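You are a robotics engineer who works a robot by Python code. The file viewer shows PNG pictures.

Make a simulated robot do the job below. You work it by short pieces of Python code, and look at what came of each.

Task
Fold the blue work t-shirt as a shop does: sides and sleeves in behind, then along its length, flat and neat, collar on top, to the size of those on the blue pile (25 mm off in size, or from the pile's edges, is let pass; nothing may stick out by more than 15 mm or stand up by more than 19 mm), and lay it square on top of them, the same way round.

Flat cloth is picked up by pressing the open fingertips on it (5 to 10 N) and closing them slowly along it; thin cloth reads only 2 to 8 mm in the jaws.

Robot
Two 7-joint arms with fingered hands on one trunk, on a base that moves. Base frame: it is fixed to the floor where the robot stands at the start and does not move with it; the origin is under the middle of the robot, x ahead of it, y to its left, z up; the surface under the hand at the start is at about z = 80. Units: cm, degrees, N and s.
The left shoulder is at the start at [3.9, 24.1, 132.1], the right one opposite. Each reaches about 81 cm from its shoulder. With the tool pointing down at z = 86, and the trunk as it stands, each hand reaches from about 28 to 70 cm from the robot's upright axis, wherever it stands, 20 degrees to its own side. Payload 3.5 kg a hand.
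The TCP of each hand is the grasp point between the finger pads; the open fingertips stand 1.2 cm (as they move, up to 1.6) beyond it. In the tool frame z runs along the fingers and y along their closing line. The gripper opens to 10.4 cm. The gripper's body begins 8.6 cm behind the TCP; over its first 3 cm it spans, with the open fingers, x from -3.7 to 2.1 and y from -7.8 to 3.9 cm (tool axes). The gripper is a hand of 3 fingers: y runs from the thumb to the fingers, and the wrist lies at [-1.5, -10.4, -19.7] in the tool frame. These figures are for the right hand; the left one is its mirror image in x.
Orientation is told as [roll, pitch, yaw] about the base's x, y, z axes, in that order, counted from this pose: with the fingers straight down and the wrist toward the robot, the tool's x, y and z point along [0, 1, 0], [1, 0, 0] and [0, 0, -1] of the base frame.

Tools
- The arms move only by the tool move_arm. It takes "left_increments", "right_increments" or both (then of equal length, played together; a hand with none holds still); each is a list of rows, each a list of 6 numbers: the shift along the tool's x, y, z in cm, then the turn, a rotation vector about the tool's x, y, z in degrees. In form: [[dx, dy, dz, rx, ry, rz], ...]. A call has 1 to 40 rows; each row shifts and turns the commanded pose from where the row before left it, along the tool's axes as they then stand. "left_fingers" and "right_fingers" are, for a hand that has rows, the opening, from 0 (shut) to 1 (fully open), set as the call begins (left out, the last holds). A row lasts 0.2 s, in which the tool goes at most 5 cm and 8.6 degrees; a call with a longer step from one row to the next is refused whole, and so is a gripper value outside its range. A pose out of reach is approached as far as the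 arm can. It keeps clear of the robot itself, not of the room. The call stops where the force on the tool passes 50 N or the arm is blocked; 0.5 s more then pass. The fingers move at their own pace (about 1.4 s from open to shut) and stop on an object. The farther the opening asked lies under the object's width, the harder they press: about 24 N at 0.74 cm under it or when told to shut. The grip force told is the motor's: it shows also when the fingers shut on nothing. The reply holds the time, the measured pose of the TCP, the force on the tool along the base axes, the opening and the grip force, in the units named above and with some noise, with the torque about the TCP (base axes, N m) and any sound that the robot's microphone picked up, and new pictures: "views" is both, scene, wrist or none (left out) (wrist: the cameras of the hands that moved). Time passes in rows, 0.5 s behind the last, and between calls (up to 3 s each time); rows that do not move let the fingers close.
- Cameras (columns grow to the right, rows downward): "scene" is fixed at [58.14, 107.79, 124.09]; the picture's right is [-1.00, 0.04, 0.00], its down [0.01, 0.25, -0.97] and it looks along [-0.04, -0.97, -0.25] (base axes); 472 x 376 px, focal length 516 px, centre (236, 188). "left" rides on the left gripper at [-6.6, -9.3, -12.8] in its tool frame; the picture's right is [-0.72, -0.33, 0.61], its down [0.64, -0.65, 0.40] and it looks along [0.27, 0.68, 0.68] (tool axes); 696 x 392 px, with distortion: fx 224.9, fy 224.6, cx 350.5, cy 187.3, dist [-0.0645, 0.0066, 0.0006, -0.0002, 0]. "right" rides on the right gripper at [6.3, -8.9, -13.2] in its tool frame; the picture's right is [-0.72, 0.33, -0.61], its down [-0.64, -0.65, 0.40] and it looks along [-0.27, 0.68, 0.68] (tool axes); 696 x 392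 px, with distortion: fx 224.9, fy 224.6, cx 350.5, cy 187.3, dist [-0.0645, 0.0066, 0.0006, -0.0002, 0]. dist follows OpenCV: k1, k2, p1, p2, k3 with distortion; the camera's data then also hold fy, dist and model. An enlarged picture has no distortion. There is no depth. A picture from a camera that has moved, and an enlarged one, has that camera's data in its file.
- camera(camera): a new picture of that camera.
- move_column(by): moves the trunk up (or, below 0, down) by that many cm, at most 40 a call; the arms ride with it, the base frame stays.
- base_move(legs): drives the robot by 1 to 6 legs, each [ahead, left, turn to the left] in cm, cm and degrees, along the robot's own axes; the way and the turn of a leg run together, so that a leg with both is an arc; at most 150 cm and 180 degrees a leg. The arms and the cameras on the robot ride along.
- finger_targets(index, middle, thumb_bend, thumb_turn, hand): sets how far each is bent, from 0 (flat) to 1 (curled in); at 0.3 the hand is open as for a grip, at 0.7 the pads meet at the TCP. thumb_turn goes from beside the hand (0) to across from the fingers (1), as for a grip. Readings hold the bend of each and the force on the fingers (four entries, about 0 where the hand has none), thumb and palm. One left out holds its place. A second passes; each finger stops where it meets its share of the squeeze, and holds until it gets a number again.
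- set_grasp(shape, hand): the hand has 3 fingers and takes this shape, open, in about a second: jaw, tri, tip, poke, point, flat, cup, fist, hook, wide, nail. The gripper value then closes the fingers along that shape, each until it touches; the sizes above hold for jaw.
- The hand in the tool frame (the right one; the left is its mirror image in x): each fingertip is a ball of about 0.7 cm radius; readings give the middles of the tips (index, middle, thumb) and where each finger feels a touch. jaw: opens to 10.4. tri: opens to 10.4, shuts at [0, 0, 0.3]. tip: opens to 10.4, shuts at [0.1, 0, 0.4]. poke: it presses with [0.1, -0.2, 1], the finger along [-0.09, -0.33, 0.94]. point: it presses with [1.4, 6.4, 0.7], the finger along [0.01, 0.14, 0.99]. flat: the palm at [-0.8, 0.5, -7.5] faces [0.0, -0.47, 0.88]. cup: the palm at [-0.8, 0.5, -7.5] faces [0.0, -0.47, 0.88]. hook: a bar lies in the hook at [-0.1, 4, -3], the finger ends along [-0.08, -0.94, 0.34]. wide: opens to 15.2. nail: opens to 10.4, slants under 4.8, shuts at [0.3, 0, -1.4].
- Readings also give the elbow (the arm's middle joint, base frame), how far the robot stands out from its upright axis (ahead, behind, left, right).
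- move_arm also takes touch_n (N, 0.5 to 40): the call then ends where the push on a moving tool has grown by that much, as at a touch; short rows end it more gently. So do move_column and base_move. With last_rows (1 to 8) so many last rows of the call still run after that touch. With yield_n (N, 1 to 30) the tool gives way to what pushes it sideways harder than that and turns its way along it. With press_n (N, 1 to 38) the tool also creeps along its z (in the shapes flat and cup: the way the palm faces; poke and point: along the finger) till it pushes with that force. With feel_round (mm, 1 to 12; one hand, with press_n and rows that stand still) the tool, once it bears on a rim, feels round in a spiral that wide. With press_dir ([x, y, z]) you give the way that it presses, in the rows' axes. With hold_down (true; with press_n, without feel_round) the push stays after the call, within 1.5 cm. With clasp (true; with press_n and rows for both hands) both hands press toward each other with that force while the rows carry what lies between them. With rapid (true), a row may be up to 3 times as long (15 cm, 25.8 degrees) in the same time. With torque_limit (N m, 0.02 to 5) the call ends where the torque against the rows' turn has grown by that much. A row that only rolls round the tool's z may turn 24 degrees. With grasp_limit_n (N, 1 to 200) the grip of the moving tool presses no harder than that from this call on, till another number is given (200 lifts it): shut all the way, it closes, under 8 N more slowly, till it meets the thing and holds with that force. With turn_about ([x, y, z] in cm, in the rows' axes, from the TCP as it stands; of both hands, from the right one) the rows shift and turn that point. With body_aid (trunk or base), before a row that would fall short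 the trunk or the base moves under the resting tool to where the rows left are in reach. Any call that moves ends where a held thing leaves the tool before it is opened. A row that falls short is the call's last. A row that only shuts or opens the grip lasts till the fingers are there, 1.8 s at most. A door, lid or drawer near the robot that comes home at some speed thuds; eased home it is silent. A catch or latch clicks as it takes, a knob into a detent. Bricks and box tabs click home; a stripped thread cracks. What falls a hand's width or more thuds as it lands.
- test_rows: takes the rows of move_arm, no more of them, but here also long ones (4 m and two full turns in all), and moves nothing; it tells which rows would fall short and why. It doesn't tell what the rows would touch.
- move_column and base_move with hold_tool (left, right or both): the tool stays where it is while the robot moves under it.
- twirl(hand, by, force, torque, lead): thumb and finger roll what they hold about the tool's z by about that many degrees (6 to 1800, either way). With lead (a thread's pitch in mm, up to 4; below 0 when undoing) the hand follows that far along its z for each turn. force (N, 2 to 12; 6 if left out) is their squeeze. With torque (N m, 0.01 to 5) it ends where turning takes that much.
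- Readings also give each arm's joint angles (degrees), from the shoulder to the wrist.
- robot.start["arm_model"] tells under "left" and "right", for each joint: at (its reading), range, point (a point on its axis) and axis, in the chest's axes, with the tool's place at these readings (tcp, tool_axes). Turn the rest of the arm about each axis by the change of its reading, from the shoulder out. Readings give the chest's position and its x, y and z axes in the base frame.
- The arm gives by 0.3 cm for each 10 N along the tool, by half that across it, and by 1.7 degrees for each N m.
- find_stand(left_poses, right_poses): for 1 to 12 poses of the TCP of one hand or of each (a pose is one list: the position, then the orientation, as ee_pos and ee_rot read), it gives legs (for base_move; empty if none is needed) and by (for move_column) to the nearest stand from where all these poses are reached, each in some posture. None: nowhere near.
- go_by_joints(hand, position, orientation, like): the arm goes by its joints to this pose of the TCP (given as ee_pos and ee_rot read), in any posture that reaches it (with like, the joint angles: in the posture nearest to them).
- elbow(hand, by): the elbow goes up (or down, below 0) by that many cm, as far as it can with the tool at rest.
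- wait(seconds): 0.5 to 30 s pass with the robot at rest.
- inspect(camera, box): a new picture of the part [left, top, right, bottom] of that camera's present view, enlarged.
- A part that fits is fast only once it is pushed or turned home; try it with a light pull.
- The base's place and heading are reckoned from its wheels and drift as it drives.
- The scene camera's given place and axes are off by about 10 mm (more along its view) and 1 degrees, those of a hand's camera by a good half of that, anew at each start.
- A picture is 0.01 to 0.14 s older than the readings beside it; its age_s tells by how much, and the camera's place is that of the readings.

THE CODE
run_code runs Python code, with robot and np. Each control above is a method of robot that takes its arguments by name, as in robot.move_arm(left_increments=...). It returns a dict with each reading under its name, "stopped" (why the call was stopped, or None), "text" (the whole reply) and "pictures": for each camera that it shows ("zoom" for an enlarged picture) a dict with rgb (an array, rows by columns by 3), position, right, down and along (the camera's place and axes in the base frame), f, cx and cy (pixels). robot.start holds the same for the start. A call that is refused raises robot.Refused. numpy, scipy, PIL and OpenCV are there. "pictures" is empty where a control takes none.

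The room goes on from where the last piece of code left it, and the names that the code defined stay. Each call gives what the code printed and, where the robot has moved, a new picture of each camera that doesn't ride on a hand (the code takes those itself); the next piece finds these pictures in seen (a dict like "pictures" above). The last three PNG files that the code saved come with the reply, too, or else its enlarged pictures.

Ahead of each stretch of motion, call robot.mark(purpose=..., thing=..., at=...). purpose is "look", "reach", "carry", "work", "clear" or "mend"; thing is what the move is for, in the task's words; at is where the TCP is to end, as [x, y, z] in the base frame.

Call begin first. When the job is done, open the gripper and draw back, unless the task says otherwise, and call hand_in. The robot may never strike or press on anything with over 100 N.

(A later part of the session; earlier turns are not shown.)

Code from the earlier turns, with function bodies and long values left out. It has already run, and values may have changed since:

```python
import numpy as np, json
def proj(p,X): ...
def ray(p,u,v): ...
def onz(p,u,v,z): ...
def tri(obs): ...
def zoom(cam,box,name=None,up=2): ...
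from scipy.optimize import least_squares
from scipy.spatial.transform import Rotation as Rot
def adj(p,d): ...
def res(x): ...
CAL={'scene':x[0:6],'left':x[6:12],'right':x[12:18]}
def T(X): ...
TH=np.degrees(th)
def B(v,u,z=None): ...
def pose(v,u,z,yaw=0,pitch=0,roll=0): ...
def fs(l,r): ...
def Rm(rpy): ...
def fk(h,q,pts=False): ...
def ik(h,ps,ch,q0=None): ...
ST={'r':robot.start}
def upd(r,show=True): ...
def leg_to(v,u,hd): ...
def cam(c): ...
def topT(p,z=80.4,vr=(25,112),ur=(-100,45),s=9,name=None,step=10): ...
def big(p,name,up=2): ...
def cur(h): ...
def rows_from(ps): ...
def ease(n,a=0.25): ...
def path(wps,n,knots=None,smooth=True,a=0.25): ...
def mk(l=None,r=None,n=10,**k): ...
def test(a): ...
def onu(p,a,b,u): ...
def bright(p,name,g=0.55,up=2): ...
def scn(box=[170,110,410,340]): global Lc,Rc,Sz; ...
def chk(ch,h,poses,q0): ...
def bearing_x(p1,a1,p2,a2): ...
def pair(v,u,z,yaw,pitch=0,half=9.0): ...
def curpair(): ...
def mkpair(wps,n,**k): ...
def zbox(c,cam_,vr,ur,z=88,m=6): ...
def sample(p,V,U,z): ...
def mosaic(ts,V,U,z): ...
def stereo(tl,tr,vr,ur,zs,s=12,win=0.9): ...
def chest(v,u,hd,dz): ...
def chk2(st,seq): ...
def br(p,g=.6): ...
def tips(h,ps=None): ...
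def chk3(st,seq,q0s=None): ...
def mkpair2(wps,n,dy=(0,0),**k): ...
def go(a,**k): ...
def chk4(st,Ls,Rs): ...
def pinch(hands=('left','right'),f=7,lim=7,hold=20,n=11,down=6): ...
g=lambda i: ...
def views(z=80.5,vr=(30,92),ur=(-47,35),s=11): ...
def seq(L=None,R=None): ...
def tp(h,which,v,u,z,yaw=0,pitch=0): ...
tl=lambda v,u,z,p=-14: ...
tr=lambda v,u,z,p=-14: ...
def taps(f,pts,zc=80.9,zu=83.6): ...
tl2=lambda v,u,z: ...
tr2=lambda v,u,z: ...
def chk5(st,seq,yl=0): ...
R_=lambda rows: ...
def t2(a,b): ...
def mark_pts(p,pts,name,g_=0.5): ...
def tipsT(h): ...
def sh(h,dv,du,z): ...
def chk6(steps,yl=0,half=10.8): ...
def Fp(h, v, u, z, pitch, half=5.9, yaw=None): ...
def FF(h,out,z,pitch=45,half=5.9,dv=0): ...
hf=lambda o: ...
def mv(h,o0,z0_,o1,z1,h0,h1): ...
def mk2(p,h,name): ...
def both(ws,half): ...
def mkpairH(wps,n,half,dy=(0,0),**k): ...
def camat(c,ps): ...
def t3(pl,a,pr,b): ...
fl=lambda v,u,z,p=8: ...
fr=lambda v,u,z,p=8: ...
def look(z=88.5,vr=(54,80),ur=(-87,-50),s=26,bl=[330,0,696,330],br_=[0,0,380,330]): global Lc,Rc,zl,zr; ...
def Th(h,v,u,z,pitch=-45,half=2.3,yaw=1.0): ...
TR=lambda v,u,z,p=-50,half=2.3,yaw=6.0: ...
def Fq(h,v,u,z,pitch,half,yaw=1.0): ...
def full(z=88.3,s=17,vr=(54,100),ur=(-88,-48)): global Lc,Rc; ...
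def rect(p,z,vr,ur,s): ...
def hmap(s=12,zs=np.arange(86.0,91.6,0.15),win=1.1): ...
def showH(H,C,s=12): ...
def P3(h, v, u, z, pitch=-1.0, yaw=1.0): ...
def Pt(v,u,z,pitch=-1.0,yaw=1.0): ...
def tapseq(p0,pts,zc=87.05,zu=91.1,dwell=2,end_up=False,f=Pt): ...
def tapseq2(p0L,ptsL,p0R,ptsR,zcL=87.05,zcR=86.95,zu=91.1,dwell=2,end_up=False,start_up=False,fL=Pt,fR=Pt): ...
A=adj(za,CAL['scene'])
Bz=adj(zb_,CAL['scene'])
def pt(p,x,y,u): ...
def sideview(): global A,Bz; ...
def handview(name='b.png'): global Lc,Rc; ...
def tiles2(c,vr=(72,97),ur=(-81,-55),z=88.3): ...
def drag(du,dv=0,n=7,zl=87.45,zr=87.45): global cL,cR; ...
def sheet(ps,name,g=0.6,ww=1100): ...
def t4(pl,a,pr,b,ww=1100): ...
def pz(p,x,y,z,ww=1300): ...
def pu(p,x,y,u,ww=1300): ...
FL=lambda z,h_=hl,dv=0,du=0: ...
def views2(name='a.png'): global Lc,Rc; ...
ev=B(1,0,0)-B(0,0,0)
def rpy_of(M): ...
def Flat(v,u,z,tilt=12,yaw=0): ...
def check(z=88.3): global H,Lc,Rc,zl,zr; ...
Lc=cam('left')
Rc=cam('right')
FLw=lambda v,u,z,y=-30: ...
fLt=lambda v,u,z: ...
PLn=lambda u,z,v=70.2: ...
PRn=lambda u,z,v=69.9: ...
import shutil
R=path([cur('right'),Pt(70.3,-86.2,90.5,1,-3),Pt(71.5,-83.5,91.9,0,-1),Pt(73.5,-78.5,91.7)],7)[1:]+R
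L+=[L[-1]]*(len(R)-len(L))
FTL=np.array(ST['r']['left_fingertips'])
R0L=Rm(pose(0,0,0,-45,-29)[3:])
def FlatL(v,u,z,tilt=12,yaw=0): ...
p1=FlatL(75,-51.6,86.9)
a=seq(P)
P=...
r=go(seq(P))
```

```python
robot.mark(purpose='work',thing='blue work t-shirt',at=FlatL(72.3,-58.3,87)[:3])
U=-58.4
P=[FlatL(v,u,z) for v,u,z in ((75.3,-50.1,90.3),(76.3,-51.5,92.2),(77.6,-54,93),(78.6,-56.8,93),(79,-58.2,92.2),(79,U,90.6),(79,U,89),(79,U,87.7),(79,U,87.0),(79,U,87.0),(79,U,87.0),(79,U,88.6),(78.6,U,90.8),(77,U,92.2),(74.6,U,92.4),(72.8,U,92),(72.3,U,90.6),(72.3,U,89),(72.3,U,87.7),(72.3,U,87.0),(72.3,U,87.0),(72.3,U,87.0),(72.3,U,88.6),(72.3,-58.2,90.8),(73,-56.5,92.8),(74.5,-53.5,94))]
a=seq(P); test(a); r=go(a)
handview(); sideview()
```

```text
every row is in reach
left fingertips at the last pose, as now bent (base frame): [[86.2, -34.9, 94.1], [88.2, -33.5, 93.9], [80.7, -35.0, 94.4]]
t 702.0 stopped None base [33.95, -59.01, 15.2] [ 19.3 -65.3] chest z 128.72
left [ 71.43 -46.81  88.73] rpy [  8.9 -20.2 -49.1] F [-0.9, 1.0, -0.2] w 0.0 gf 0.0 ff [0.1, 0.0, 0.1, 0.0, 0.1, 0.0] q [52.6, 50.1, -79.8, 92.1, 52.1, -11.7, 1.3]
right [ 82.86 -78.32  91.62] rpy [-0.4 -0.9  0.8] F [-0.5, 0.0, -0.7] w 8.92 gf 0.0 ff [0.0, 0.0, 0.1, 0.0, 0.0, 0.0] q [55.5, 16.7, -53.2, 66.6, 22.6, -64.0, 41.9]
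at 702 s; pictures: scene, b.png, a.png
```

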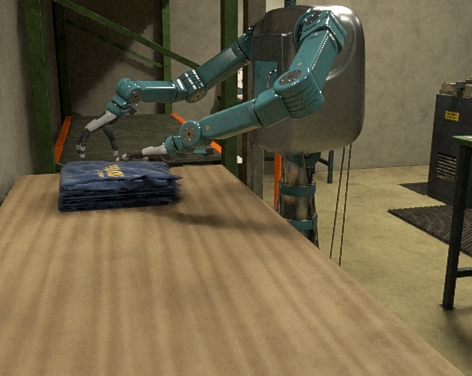

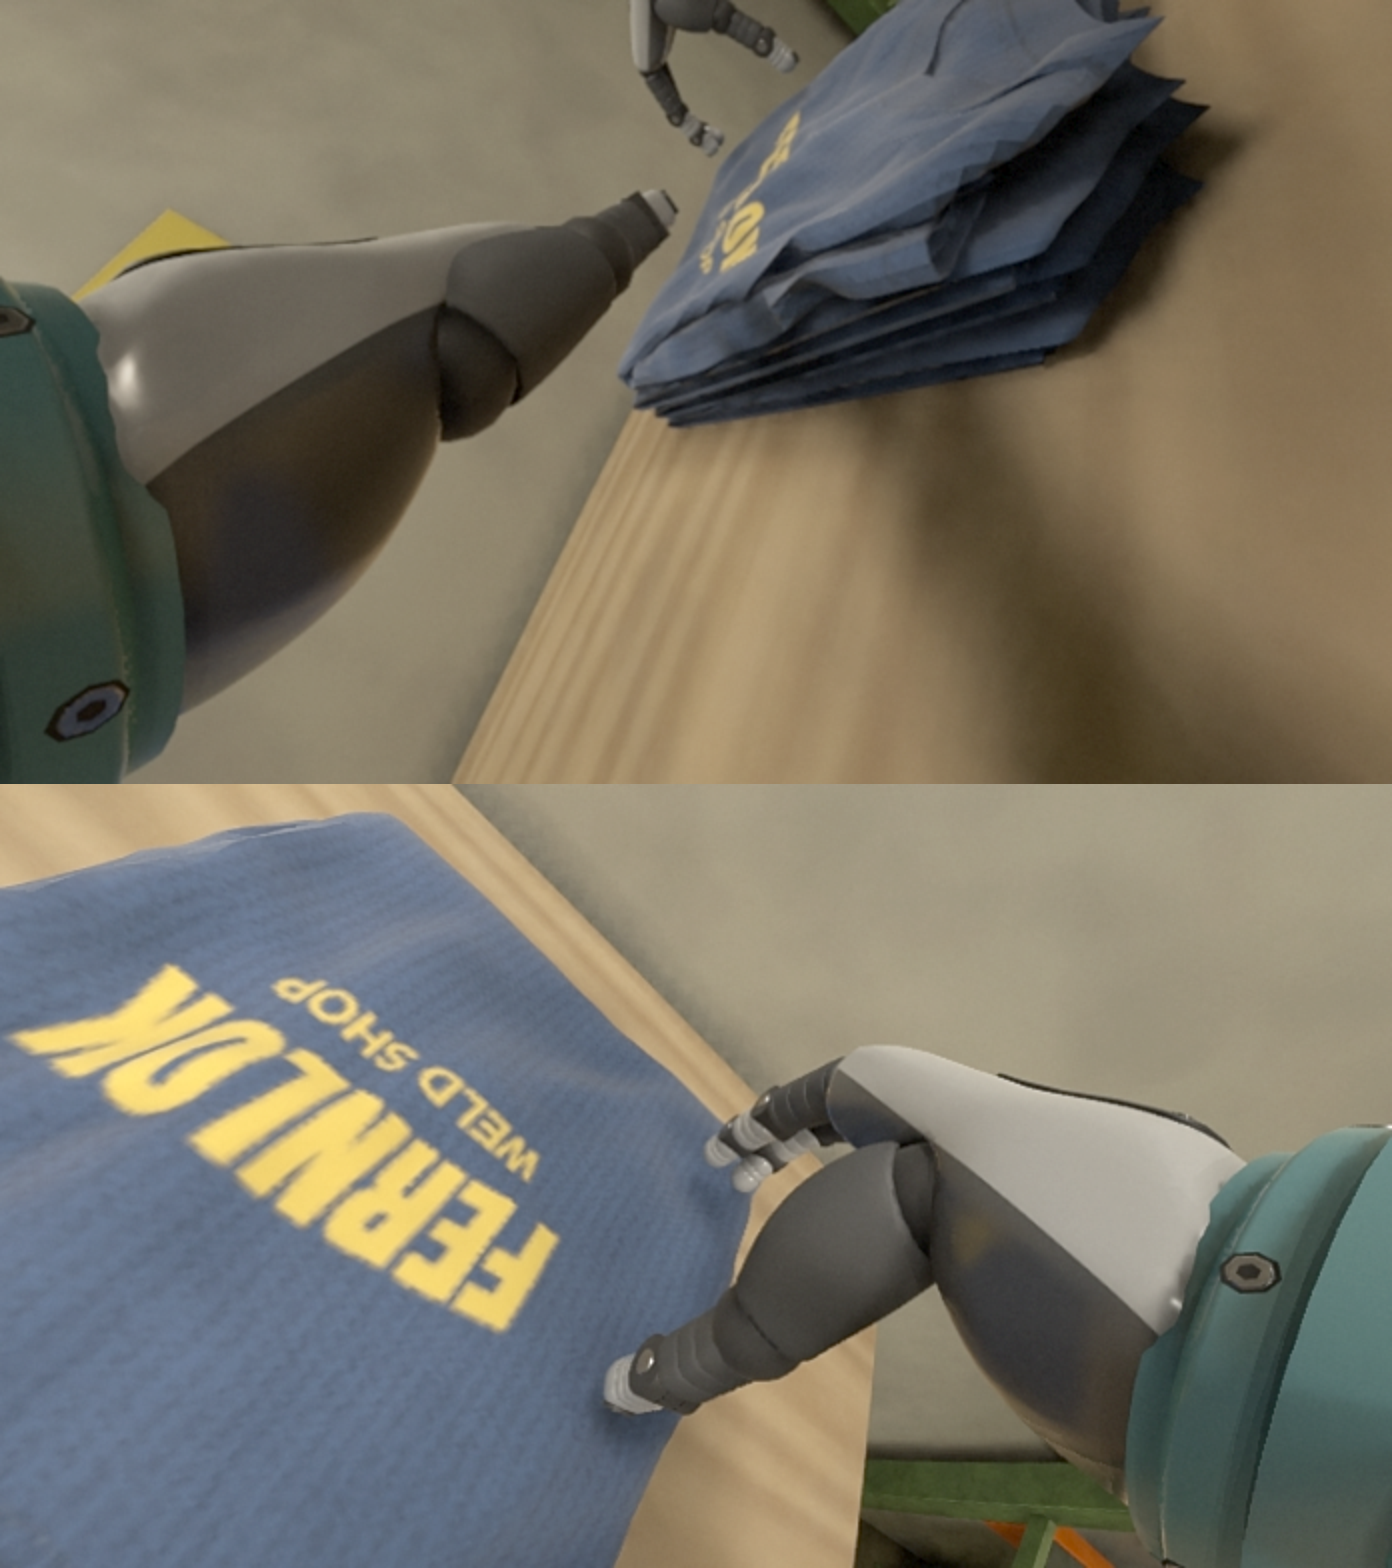

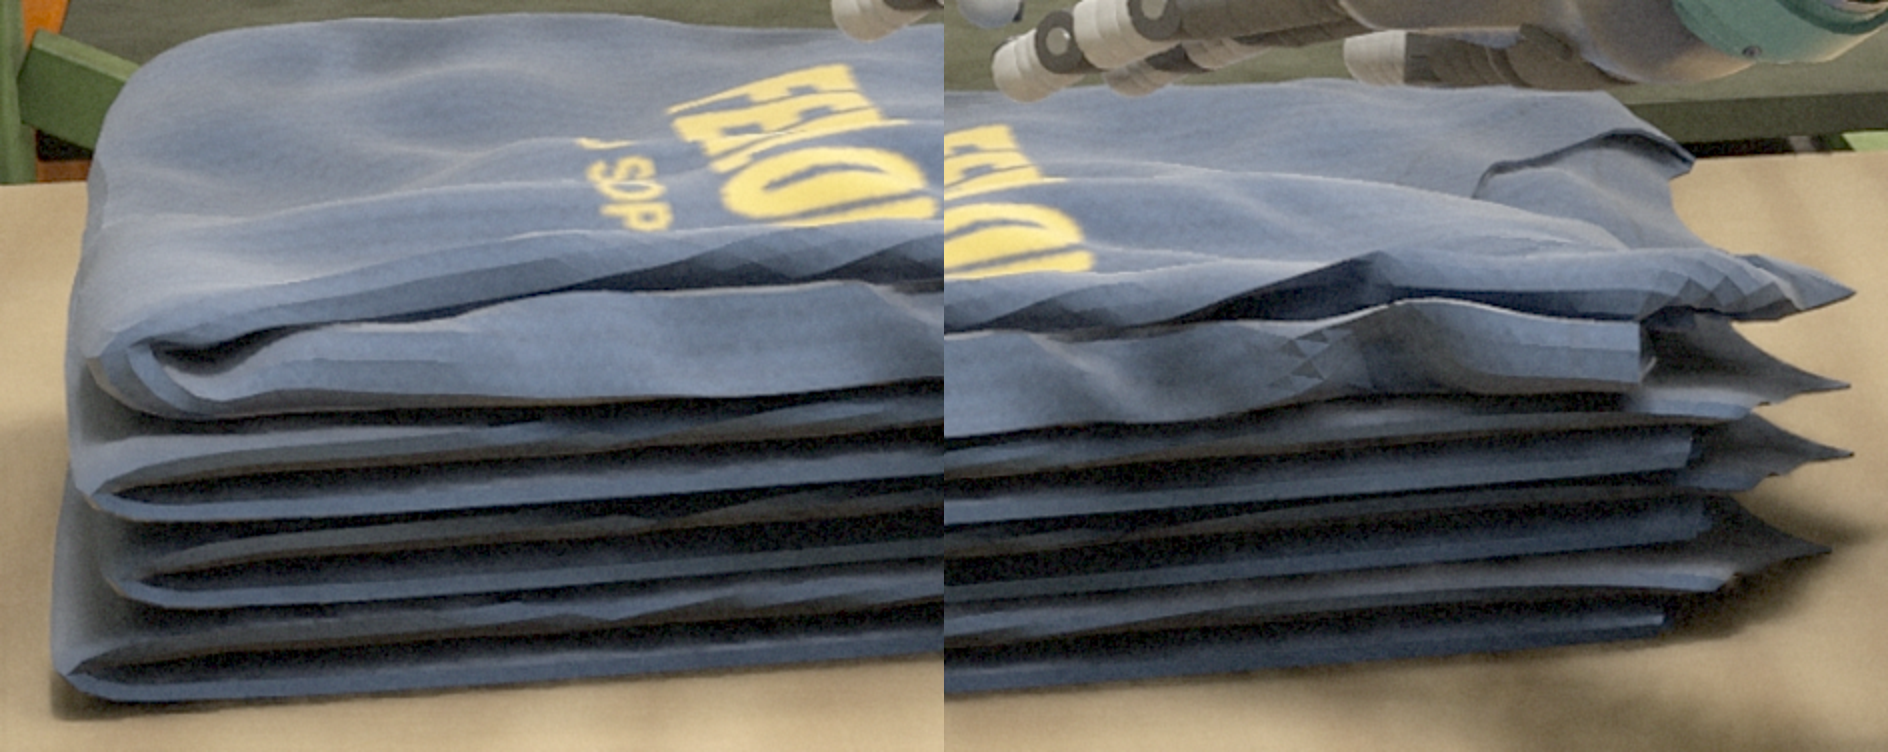

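```python
robot.mark(purpose='clear',thing='blue work t-shirt',at=B(69,-55.5,103).tolist())
r=go(mk([pose(70.5,-49,96,-28,-10,5),pose(69,-55.5,103,1,4)],[pose(79,-79,96,1,1),pose(69,-81,103,1,4)],n=13))
full(z=87.3,s=16,vr=(54,100),ur=(-90,-48))
Hm,Cm=hmap(); showH(Hm,Cm)
z=robot.inspect(camera='scene',box=[48,125,198,225])['pictures']['zoom']; bright(z,'b.png',0.7)
handview('c.png')
```

```text
t 704.9 stopped None base [33.95, -59.01, 15.2] [ 19.3 -65.3] chest z 128.75
left [ 69.01 -55.5  102.97] rpy [0.1 4.  1.4] F [-0.1, 0.2, 0.0] w 0.0 gf 0.0 ff [0.0, 0.0, 0.1, 0.0, 0.1, 0.0] q [58.3, 22.2, -55.7, 106.6, 30.2, -99.3, 58.2]
right [ 69.01 -81.06 103.03] rpy [0.  4.  1.3] F [-0.1, 0.4, -0.3] w 8.92 gf 0.0 ff [0.0, 0.0, 0.1, 0.0, 0.2, 0.0] q [51.5, 33.8, -46.4, 113.9, 33.6, -97.4, 51.6]
   v\u   -55   -57   -59   -61   -63   -65   -67   -69   -71   -73   -75   -77   -79   -81
   93   91.3  91.6  88.3  88.3  88.4  88.3  89.2  87.5  87.7  87.8  88.4  88.7  88.9  88.9
   91   91.6     .  88.1  91.0  91.0  91.0  91.3  90.4  89.0  89.2  91.1  90.2  90.4  89.0
   89      .  88.3  88.0  91.0  91.0  91.0  91.6  91.6  91.6  88.1  91.6  91.6  88.9  89.0
   87      .  88.6     .  88.0  88.7  88.6  88.4  88.4  88.1  88.1     .  89.0  88.9  88.9
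   85      .     .     .  88.3  88.6  88.6  88.7  88.7  88.3  88.0  88.1  88.9  88.9  87.4
   83      .     .  87.7  88.1  88.4  88.6  88.7  88.6  88.1  88.1  88.3  88.4  88.7  87.2
   81   89.5  89.5  87.7  87.8  88.4  88.9  88.9  88.3  88.1  88.4  88.6  88.6  88.7  87.2
   79      .     .  87.8  88.0  88.6  89.0  89.0  88.3  88.3  88.6  88.7  88.9  88.7     .
   77      .     .  87.8  88.0  88.4  89.0  88.9  88.4  88.6  88.7  88.9  89.0  89.0     .
   75      .     .  88.1  88.0  88.3  89.0  88.9  88.6  88.7  88.3  88.6  89.0  89.2     .
   73      .     .     .  88.0  88.0     .  89.0  88.7  88.4  88.1     .  89.2     .     .
   71      .  88.9     .  87.8     .  88.7  88.7  88.1  88.0  88.1  89.0  89.2     .     .
   69   88.3  88.4  88.3  88.0  88.4  88.6  88.6  87.8  87.8  88.3  88.9  89.0  88.9     .
   67   88.1  88.3  88.3  88.3  88.4  88.4  88.4  87.5  87.8  88.1  88.6  88.9  88.9     .
   65      .     .  88.1     .  87.2  88.1  88.4  87.5  87.8  87.8  88.3  88.7     .     .
   63      .     .  86.8  86.9  86.9  86.8  86.9  86.5  86.3  88.0  88.3     .     .     .
   61      .     .  86.8  86.9  86.9  86.6  87.4  86.3  86.2  86.0  86.2     .     .     .
at 705 s; pictures: scene, a.png, b.png, c.png
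```

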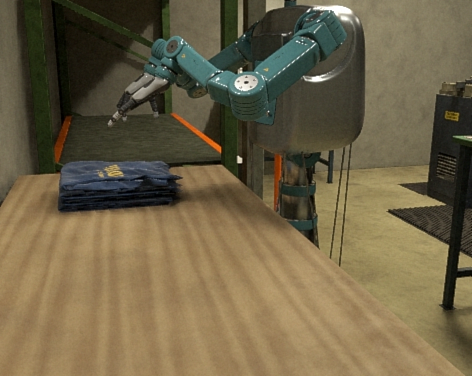

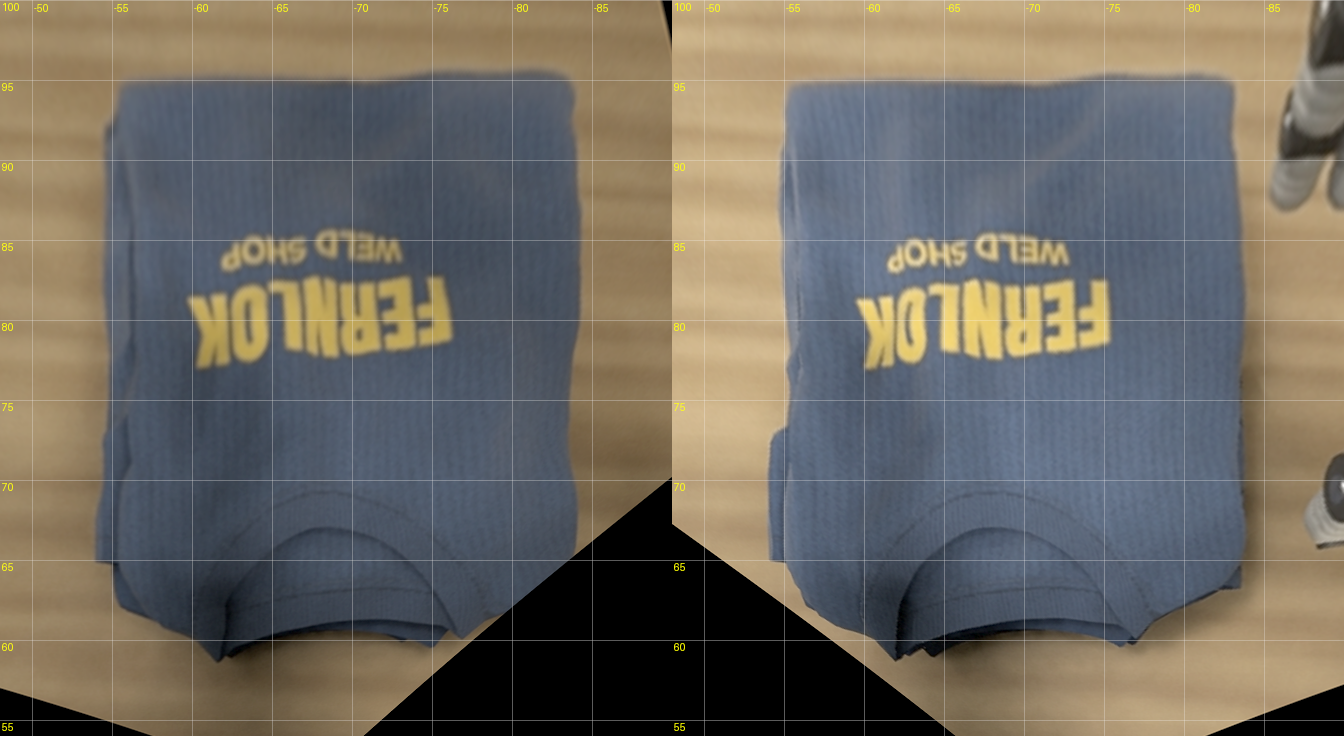

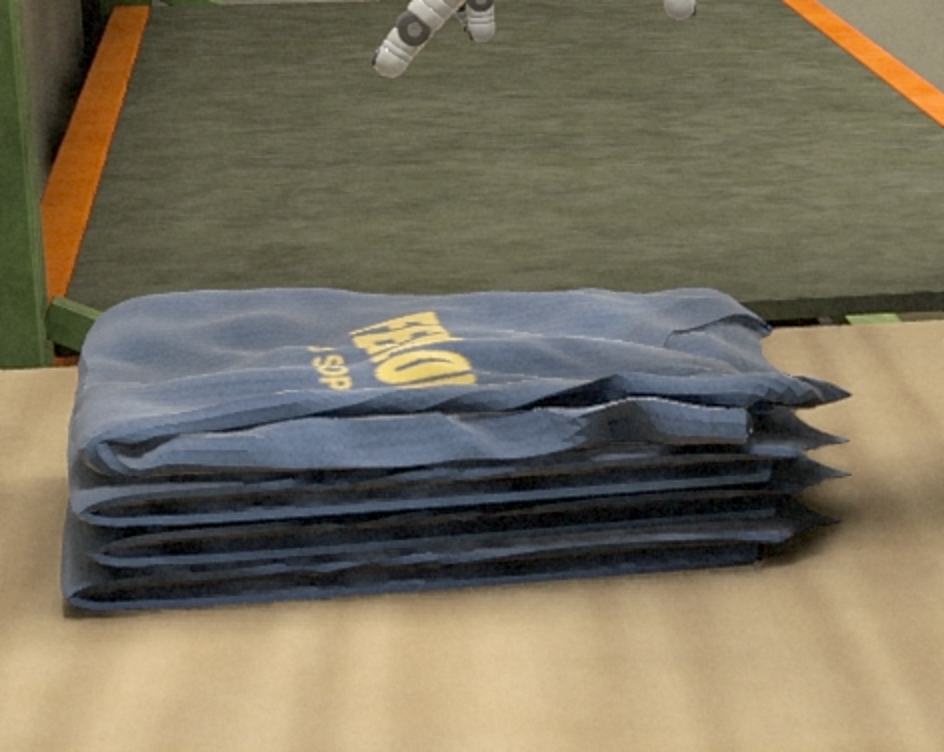

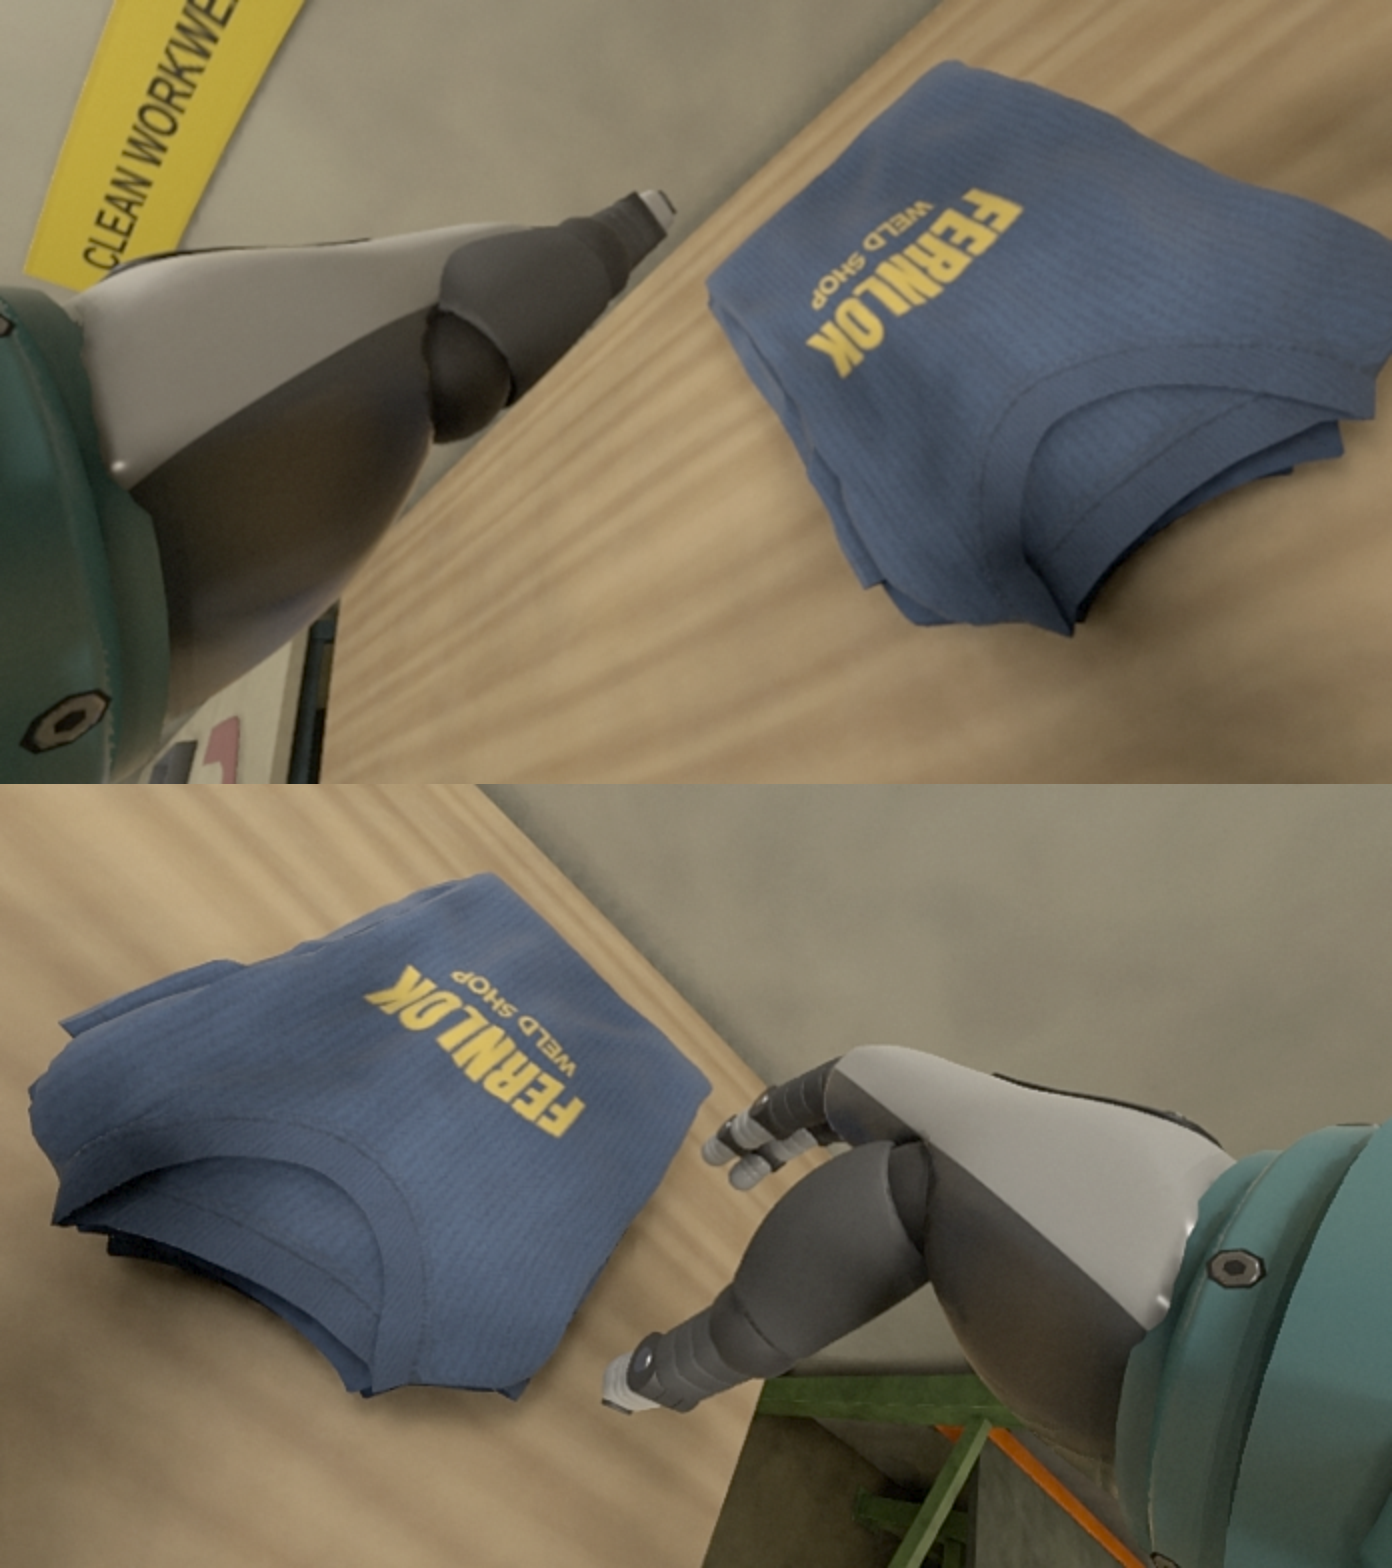

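```python
zl=adj(zoom('left',[345,135,545,325]),CAL['left']); zr=adj(zoom('right',[10,40,260,230]),CAL['right'])
zr2=adj(zoom('right',[170,130,400,320]),CAL['right'])
def edge_scan(p,z,vs,side):
    # outermost blue pixel along u on the plane z
    out=[]
    for v in vs:
        us=np.arange(-48,-60,-0.05) if side=='L' else np.arange(-90,-78,0.05)
        uv=np.array([proj(p,B(v,u,z)) for u in us]); ok=~np.isnan(uv).any(1)&(uv[:,0]>0)&(uv[:,1]>0)&(uv[:,0]<p['rgb'].shape[1]-1)&(uv[:,1]<p['rgb'].shape[0]-1)
        c=p['rgb'][uv[ok,1].astype(int),uv[ok,0].astype(int)].astype(int); blue=c[:,2]-c[:,0]>0
        out.append(round(float(us[ok][np.argmax(blue)]),1) if blue.any() else None)
    return out
vs=[64,65.5,67,69,71,73,76,79,82,85,88,91,93.5]
print('v   ',vs)
for z in (86.6,87.6):
    print('L',z,edge_scan(zl,z,vs,'L')); print('R',z,edge_scan(zr2,z,vs,'R'))
print('hem L',t2((866,589),(59,1023-784)),'collar',t2((1072,637),(52,1224-784)),t2((1373,418),(370,1394-784)))
print(T(Lc['position']),T(Rc['position']))
```

```text
v    [64, 65.5, 67, 69, 71, 73, 76, 79, 82, 85, 88, 91, 93.5]
L 86.6 [-54.9, -53.8, -53.8, -54.1, -54.3, -54.3, -54.6, -54.6, -54.3, -54.4, -54.5, -54.4, -55.1]
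R 86.6 [-83.8, -83.9, -84.0, -90.0, -84.0, -83.9, -83.6, -83.8, -84.0, -83.7, -83.5, -83.3, -83.2]
L 87.6 [-55.1, -54.1, -54.0, -54.4, -54.5, -54.8, -54.9, -54.8, -54.6, -54.6, -54.7, -54.7, -55.5]
R 87.6 [-83.5, -83.6, -83.7, -89.7, -83.7, -83.6, -83.4, -83.6, -83.6, -83.5, -83.2, -82.8, -83.0]
hem L (array([ 65. , -54. ,  87.1]), [[-0.2, -0.4], [-0.6, 0.3]]) collar (array([ 58.6, -61.6,  86.6]), [[-0.4, -0.6], [-0.9, 0.5]]) (array([ 60.1, -76.9,  87.3]), [[0.9, 0.6], [0.5, -0.6]])
[ 60.91310436 -62.06658845 116.15421668] [ 60.48207482 -75.3318514  116.79795142]
at 705 s; pictures: 1259_zoom.png, 1260_zoom.png, 1261_zoom.png
```

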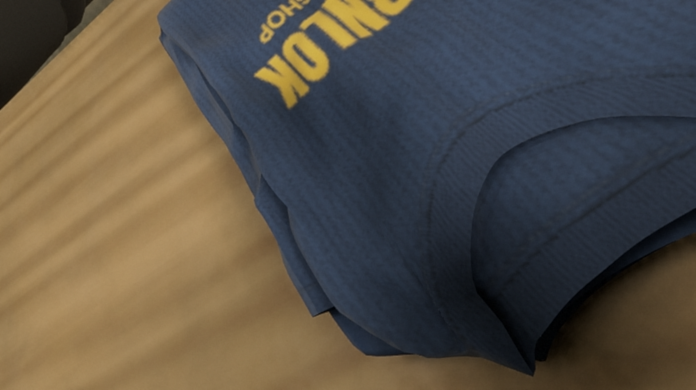

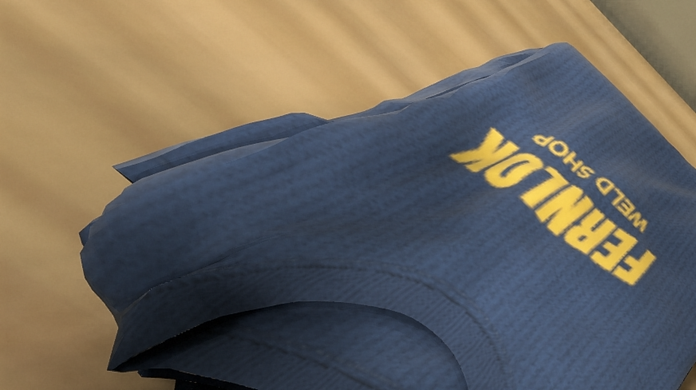

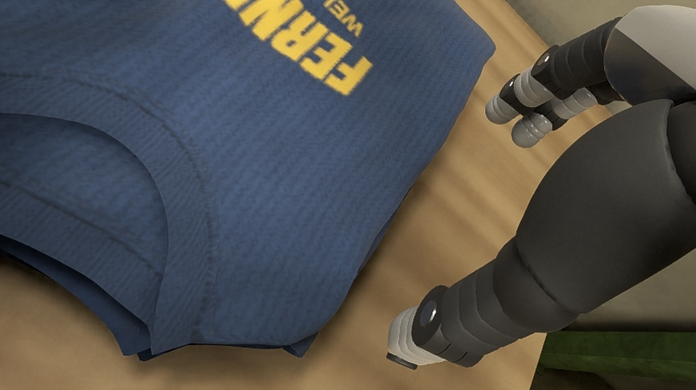

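```python
FN=lambda u,z: FlatL(65.2,u,z,14,-18)
print(tips('left',FN(-53.7,87.3)))
robot.mark(purpose='work',thing='blue work t-shirt',at=FN(-53.7,87.3)[:3])
P=path([cur('left'),pose(66,-47,93,-35,-10,5),FN(-49.3,89),FN(-50.6,86.9)],16)[1:]
P+=[FN(u,z) for u,z in ((-51.3,86.8),(-52.0,86.8),(-52.6,86.95),(-53.15,87.15),(-53.6,87.35),(-53.9,87.5),(-53.9,87.5),(-53.2,87.55),(-52,87.6),(-50.6,87.9),(-49.6,88.6))]
a=seq(P); test(a); r=go(a)
robot.mark(purpose='clear',thing='blue work t-shirt',at=B(66,-54,103).tolist())
r=go(mk([pose(64.5,-46,93,-38,-11,5),pose(67,-54,103,-2,2)],None,n=15))
Lc=cam('left'); Rc=cam('right')
zl=adj(zoom('left',[345,115,565,325]),CAL['left']); zr2=adj(zoom('right',[170,130,400,320]),CAL['right'])
print('v   ',vs)
for z in (86.6,87.6):
    print('L',z,edge_scan(zl,z,vs,'L')); print('R',z,edge_scan(zr2,z,vs,'R'))
full(z=87.3,s=16,vr=(54,100),ur=(-90,-48)); shutil.copy('a.png','c.png'); sideview()
```

```text
[[ 66.1 -54.6  87.5]
 [ 68.5 -54.6  87.7]
 [ 61.5 -51.8  87.7]]
every row is in reach
left fingertips at the last pose, as now bent (base frame): [[76.0, -33.7, 88.7], [78.4, -33.1, 88.9], [70.9, -32.1, 88.9]]
t 710.9 stopped None base [33.95, -59.01, 15.2] [ 19.3 -65.3] chest z 128.77
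left [ 64.26 -42.16  83.5 ] rpy [ 10.4 -18.8 -67.5] F [-1.5, 1.0, 0.8] w 0.0 gf 0.0 ff [0.0, 0.0, 0.0, 0.1, 0.0, 0.0] q [36.2, 54.5, -65.8, 85.4, 126.9, -25.0, -93.7]
right [ 69.03 -81.04 103.06] rpy [0.  4.  1.3] F [0.3, 0.3, -0.8] w 8.92 gf 0.2 ff [0.0, 0.0, 0.0, 0.0, 0.1, 0.0] q [51.5, 33.7, -46.4, 113.7, 33.7, -97.3, 51.6]
t 714.7 stopped None base [33.95, -59.01, 15.2] [ 19.3 -65.3] chest z 128.78
left [ 67.05 -54.02 102.96] rpy [-0.1  1.9 -1.9] F [-0.2, 0.0, -0.2] w 0.0 gf 0.0 ff [0.0, 0.0, 0.1, 0.0, 0.1, 0.0] q [50.8, 24.2, -49.4, 114.4, 26.4, -100.5, 52.4]
right [ 69.05 -81.04 103.05] rpy [0.  4.  1.3] F [0.1, 0.2, -0.4] w 8.92 gf 0.1 ff [0.0, 0.1, 0.0, 0.0, 0.1, 0.1] q [51.5, 33.7, -46.4, 113.7, 33.6, -97.3, 51.6]
v    [64, 65.5, 67, 69, 71, 73, 76, 79, 82, 85, 88, 91, 93.5]
L 86.6 [-54.8, -54.2, -54.3, -54.7, -54.6, -54.3, -54.6, -54.6, -54.3, -54.4, -54.5, -54.3, -55.1]
R 86.6 [-83.8, -83.8, -84.0, -90.0, -84.0, -83.9, -83.7, -83.8, -83.9, -83.7, -83.6, -83.4, -83.2]
L 87.6 [-55.0, -54.5, -54.6, -54.9, -54.7, -54.6, -54.8, -54.6, -54.4, -54.6, -54.6, -54.6, -55.5]
R 87.6 [-83.5, -83.6, -83.7, -89.7, -83.7, -83.5, -83.4, -83.6, -83.7, -83.5, -83.2, -82.8, -83.0]
at 715 s; pictures: scene, c.png, a.png
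```

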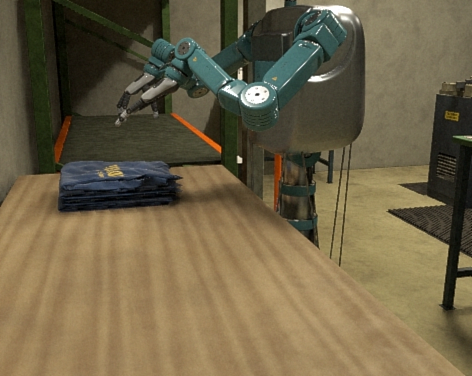

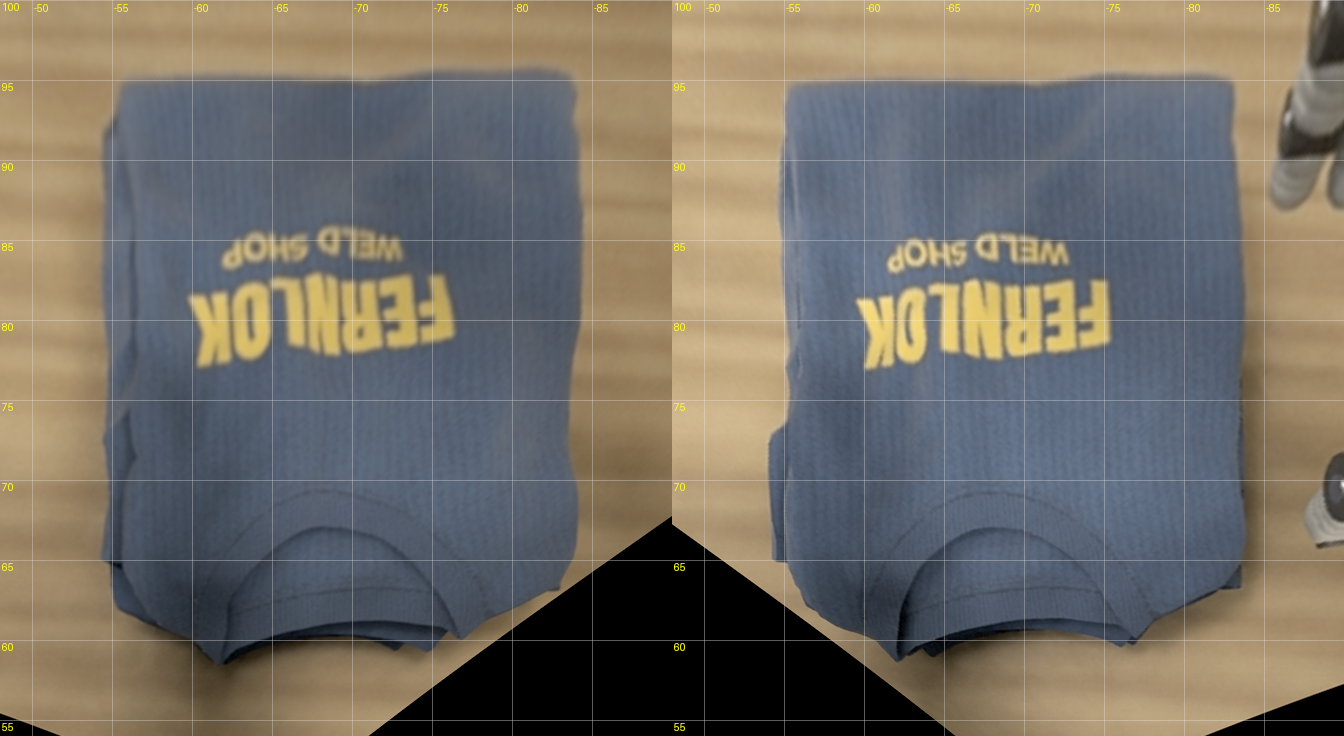

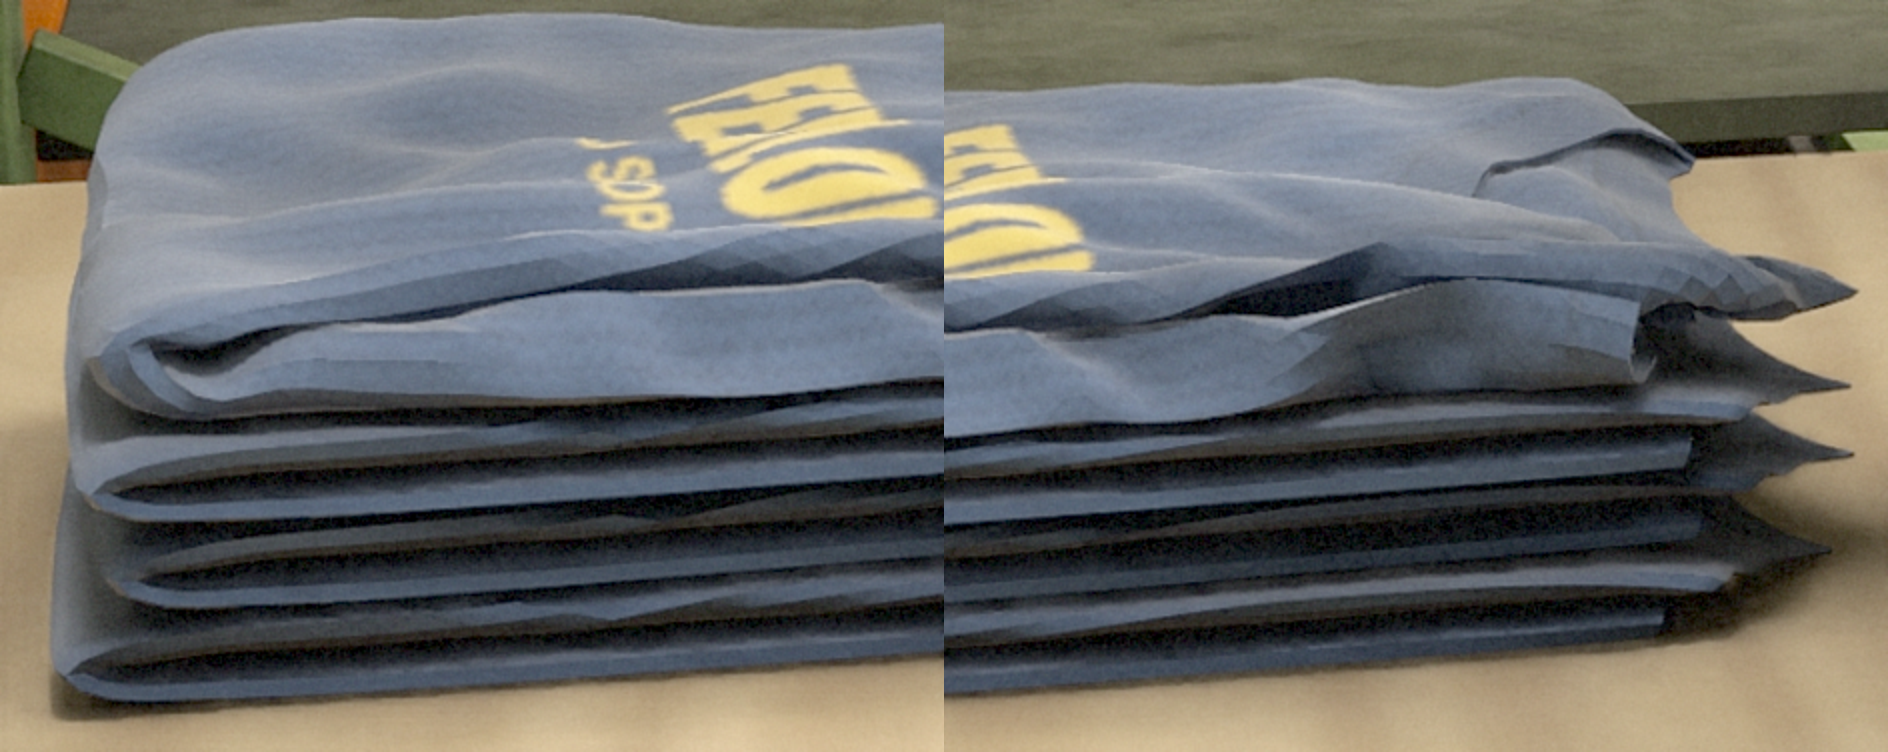

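```python
print('left top',[pt(A,x,y,-57.0).tolist() for x,y in ((180,305),(560,232),(800,226),(900,222))],[pt(Bz,x,y,-57.0).tolist() for x,y in ((436,243),(650,243))])
Hm,Cm=hmap(); s=12
sub=Hm[int((97-87)*s):int((97-65)*s),int(6*s):int(29*s)]; ok=Cm[int((97-87)*s):int((97-65)*s),int(6*s):int(29*s)]>0.55
print('top heights 5/50/95/99 %',np.percentile(sub[ok],[5,50,95,99]).round(1))
robot.mark(purpose='clear',thing='blue work t-shirt',at=B(52,-84,107).tolist())
a=mk([pose(52,-47,107,-4,-14)],[pose(52,-84,107,4,-14)],n=10); test(a)
r=go(a,right_fingers=1.0)
r=upd(robot.wait(seconds=1.0),False)
z=robot.inspect(camera='scene',box=[48,125,198,225])['pictures']['zoom']; bright(z,'b.png',0.7); handview('a.png')
```

```text
left top [[92.1, -56.0, 88.1], [84.4, -56.0, 89.2], [79.5, -56.0, 89.0], [77.5, -56.0, 89.0]] [[70.3, -56.0, 89.3], [65.4, -56.0, 89.0]]
top heights 5/50/95/99 % [87.8 88.4 89.2 89.2]
left hand would fall short: row 6, 7, 8, 9, 10 (row 6: joint 4 at its end (1 is at the shoulder); short by 0.4 cm and 0.0 degrees; the last pose is in reach with the trunk moved by 15.0 cm; with body_aid the robot looks for a place from which the rows are in reach)
right hand would fall short: row 6, 7, 8, 9, 10 (row 6: joint 4 at its end (1 is at the shoulder); short by 1.1 cm and 1.0 degrees; the last pose is in reach with the trunk moved by 15.0 cm; with body_aid the robot looks for a place from which the rows are in reach)
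left fingertips at the last pose, as now bent (base frame): [[70.3, -33.2, 111.8], [71.1, -31.0, 111.4], [66.5, -36.8, 112.9]]
right fingertips at the last pose, as now bent (base frame): [[74.8, -67.5, 107.8], [75.2, -69.2, 107.8], [65.3, -71.1, 105.4]]
NOT MOVED: left hand would fall short: row 6, 7, 8, 9, 10 (row 6: joint 4 at its end (1 is at the shoulder); short by 0.4 cm and 0.0 degrees; the last pose is in reach with the trunk moved by 15.0 cm; with body_aid the robot looks for a place from which the rows are in reach)
right hand would fall short: row 6, 7, 8, 9, 10 (row 6: joint 4 at its end (1 is at the shoulder); short by 1.1 cm and 1.0 degrees; the last pose is in reach with the trunk moved by 15.0 cm; with body_aid the robot looks for a place from which the rows are in reach)
left fingertips at the last pose, as now bent (base frame): [[70.3, -33.2, 111.8], [71.1, -31.0, 111.4], [66.5, -36.8, 112.9]]
right fingertips at the last pose, as now bent (base frame): [[74.8, -67.5, 107.8], [75.2, -69.2, 107.8], [65.3, -71.1, 105.4]]
at 716 s; pictures: scene, b.png, a.png
```

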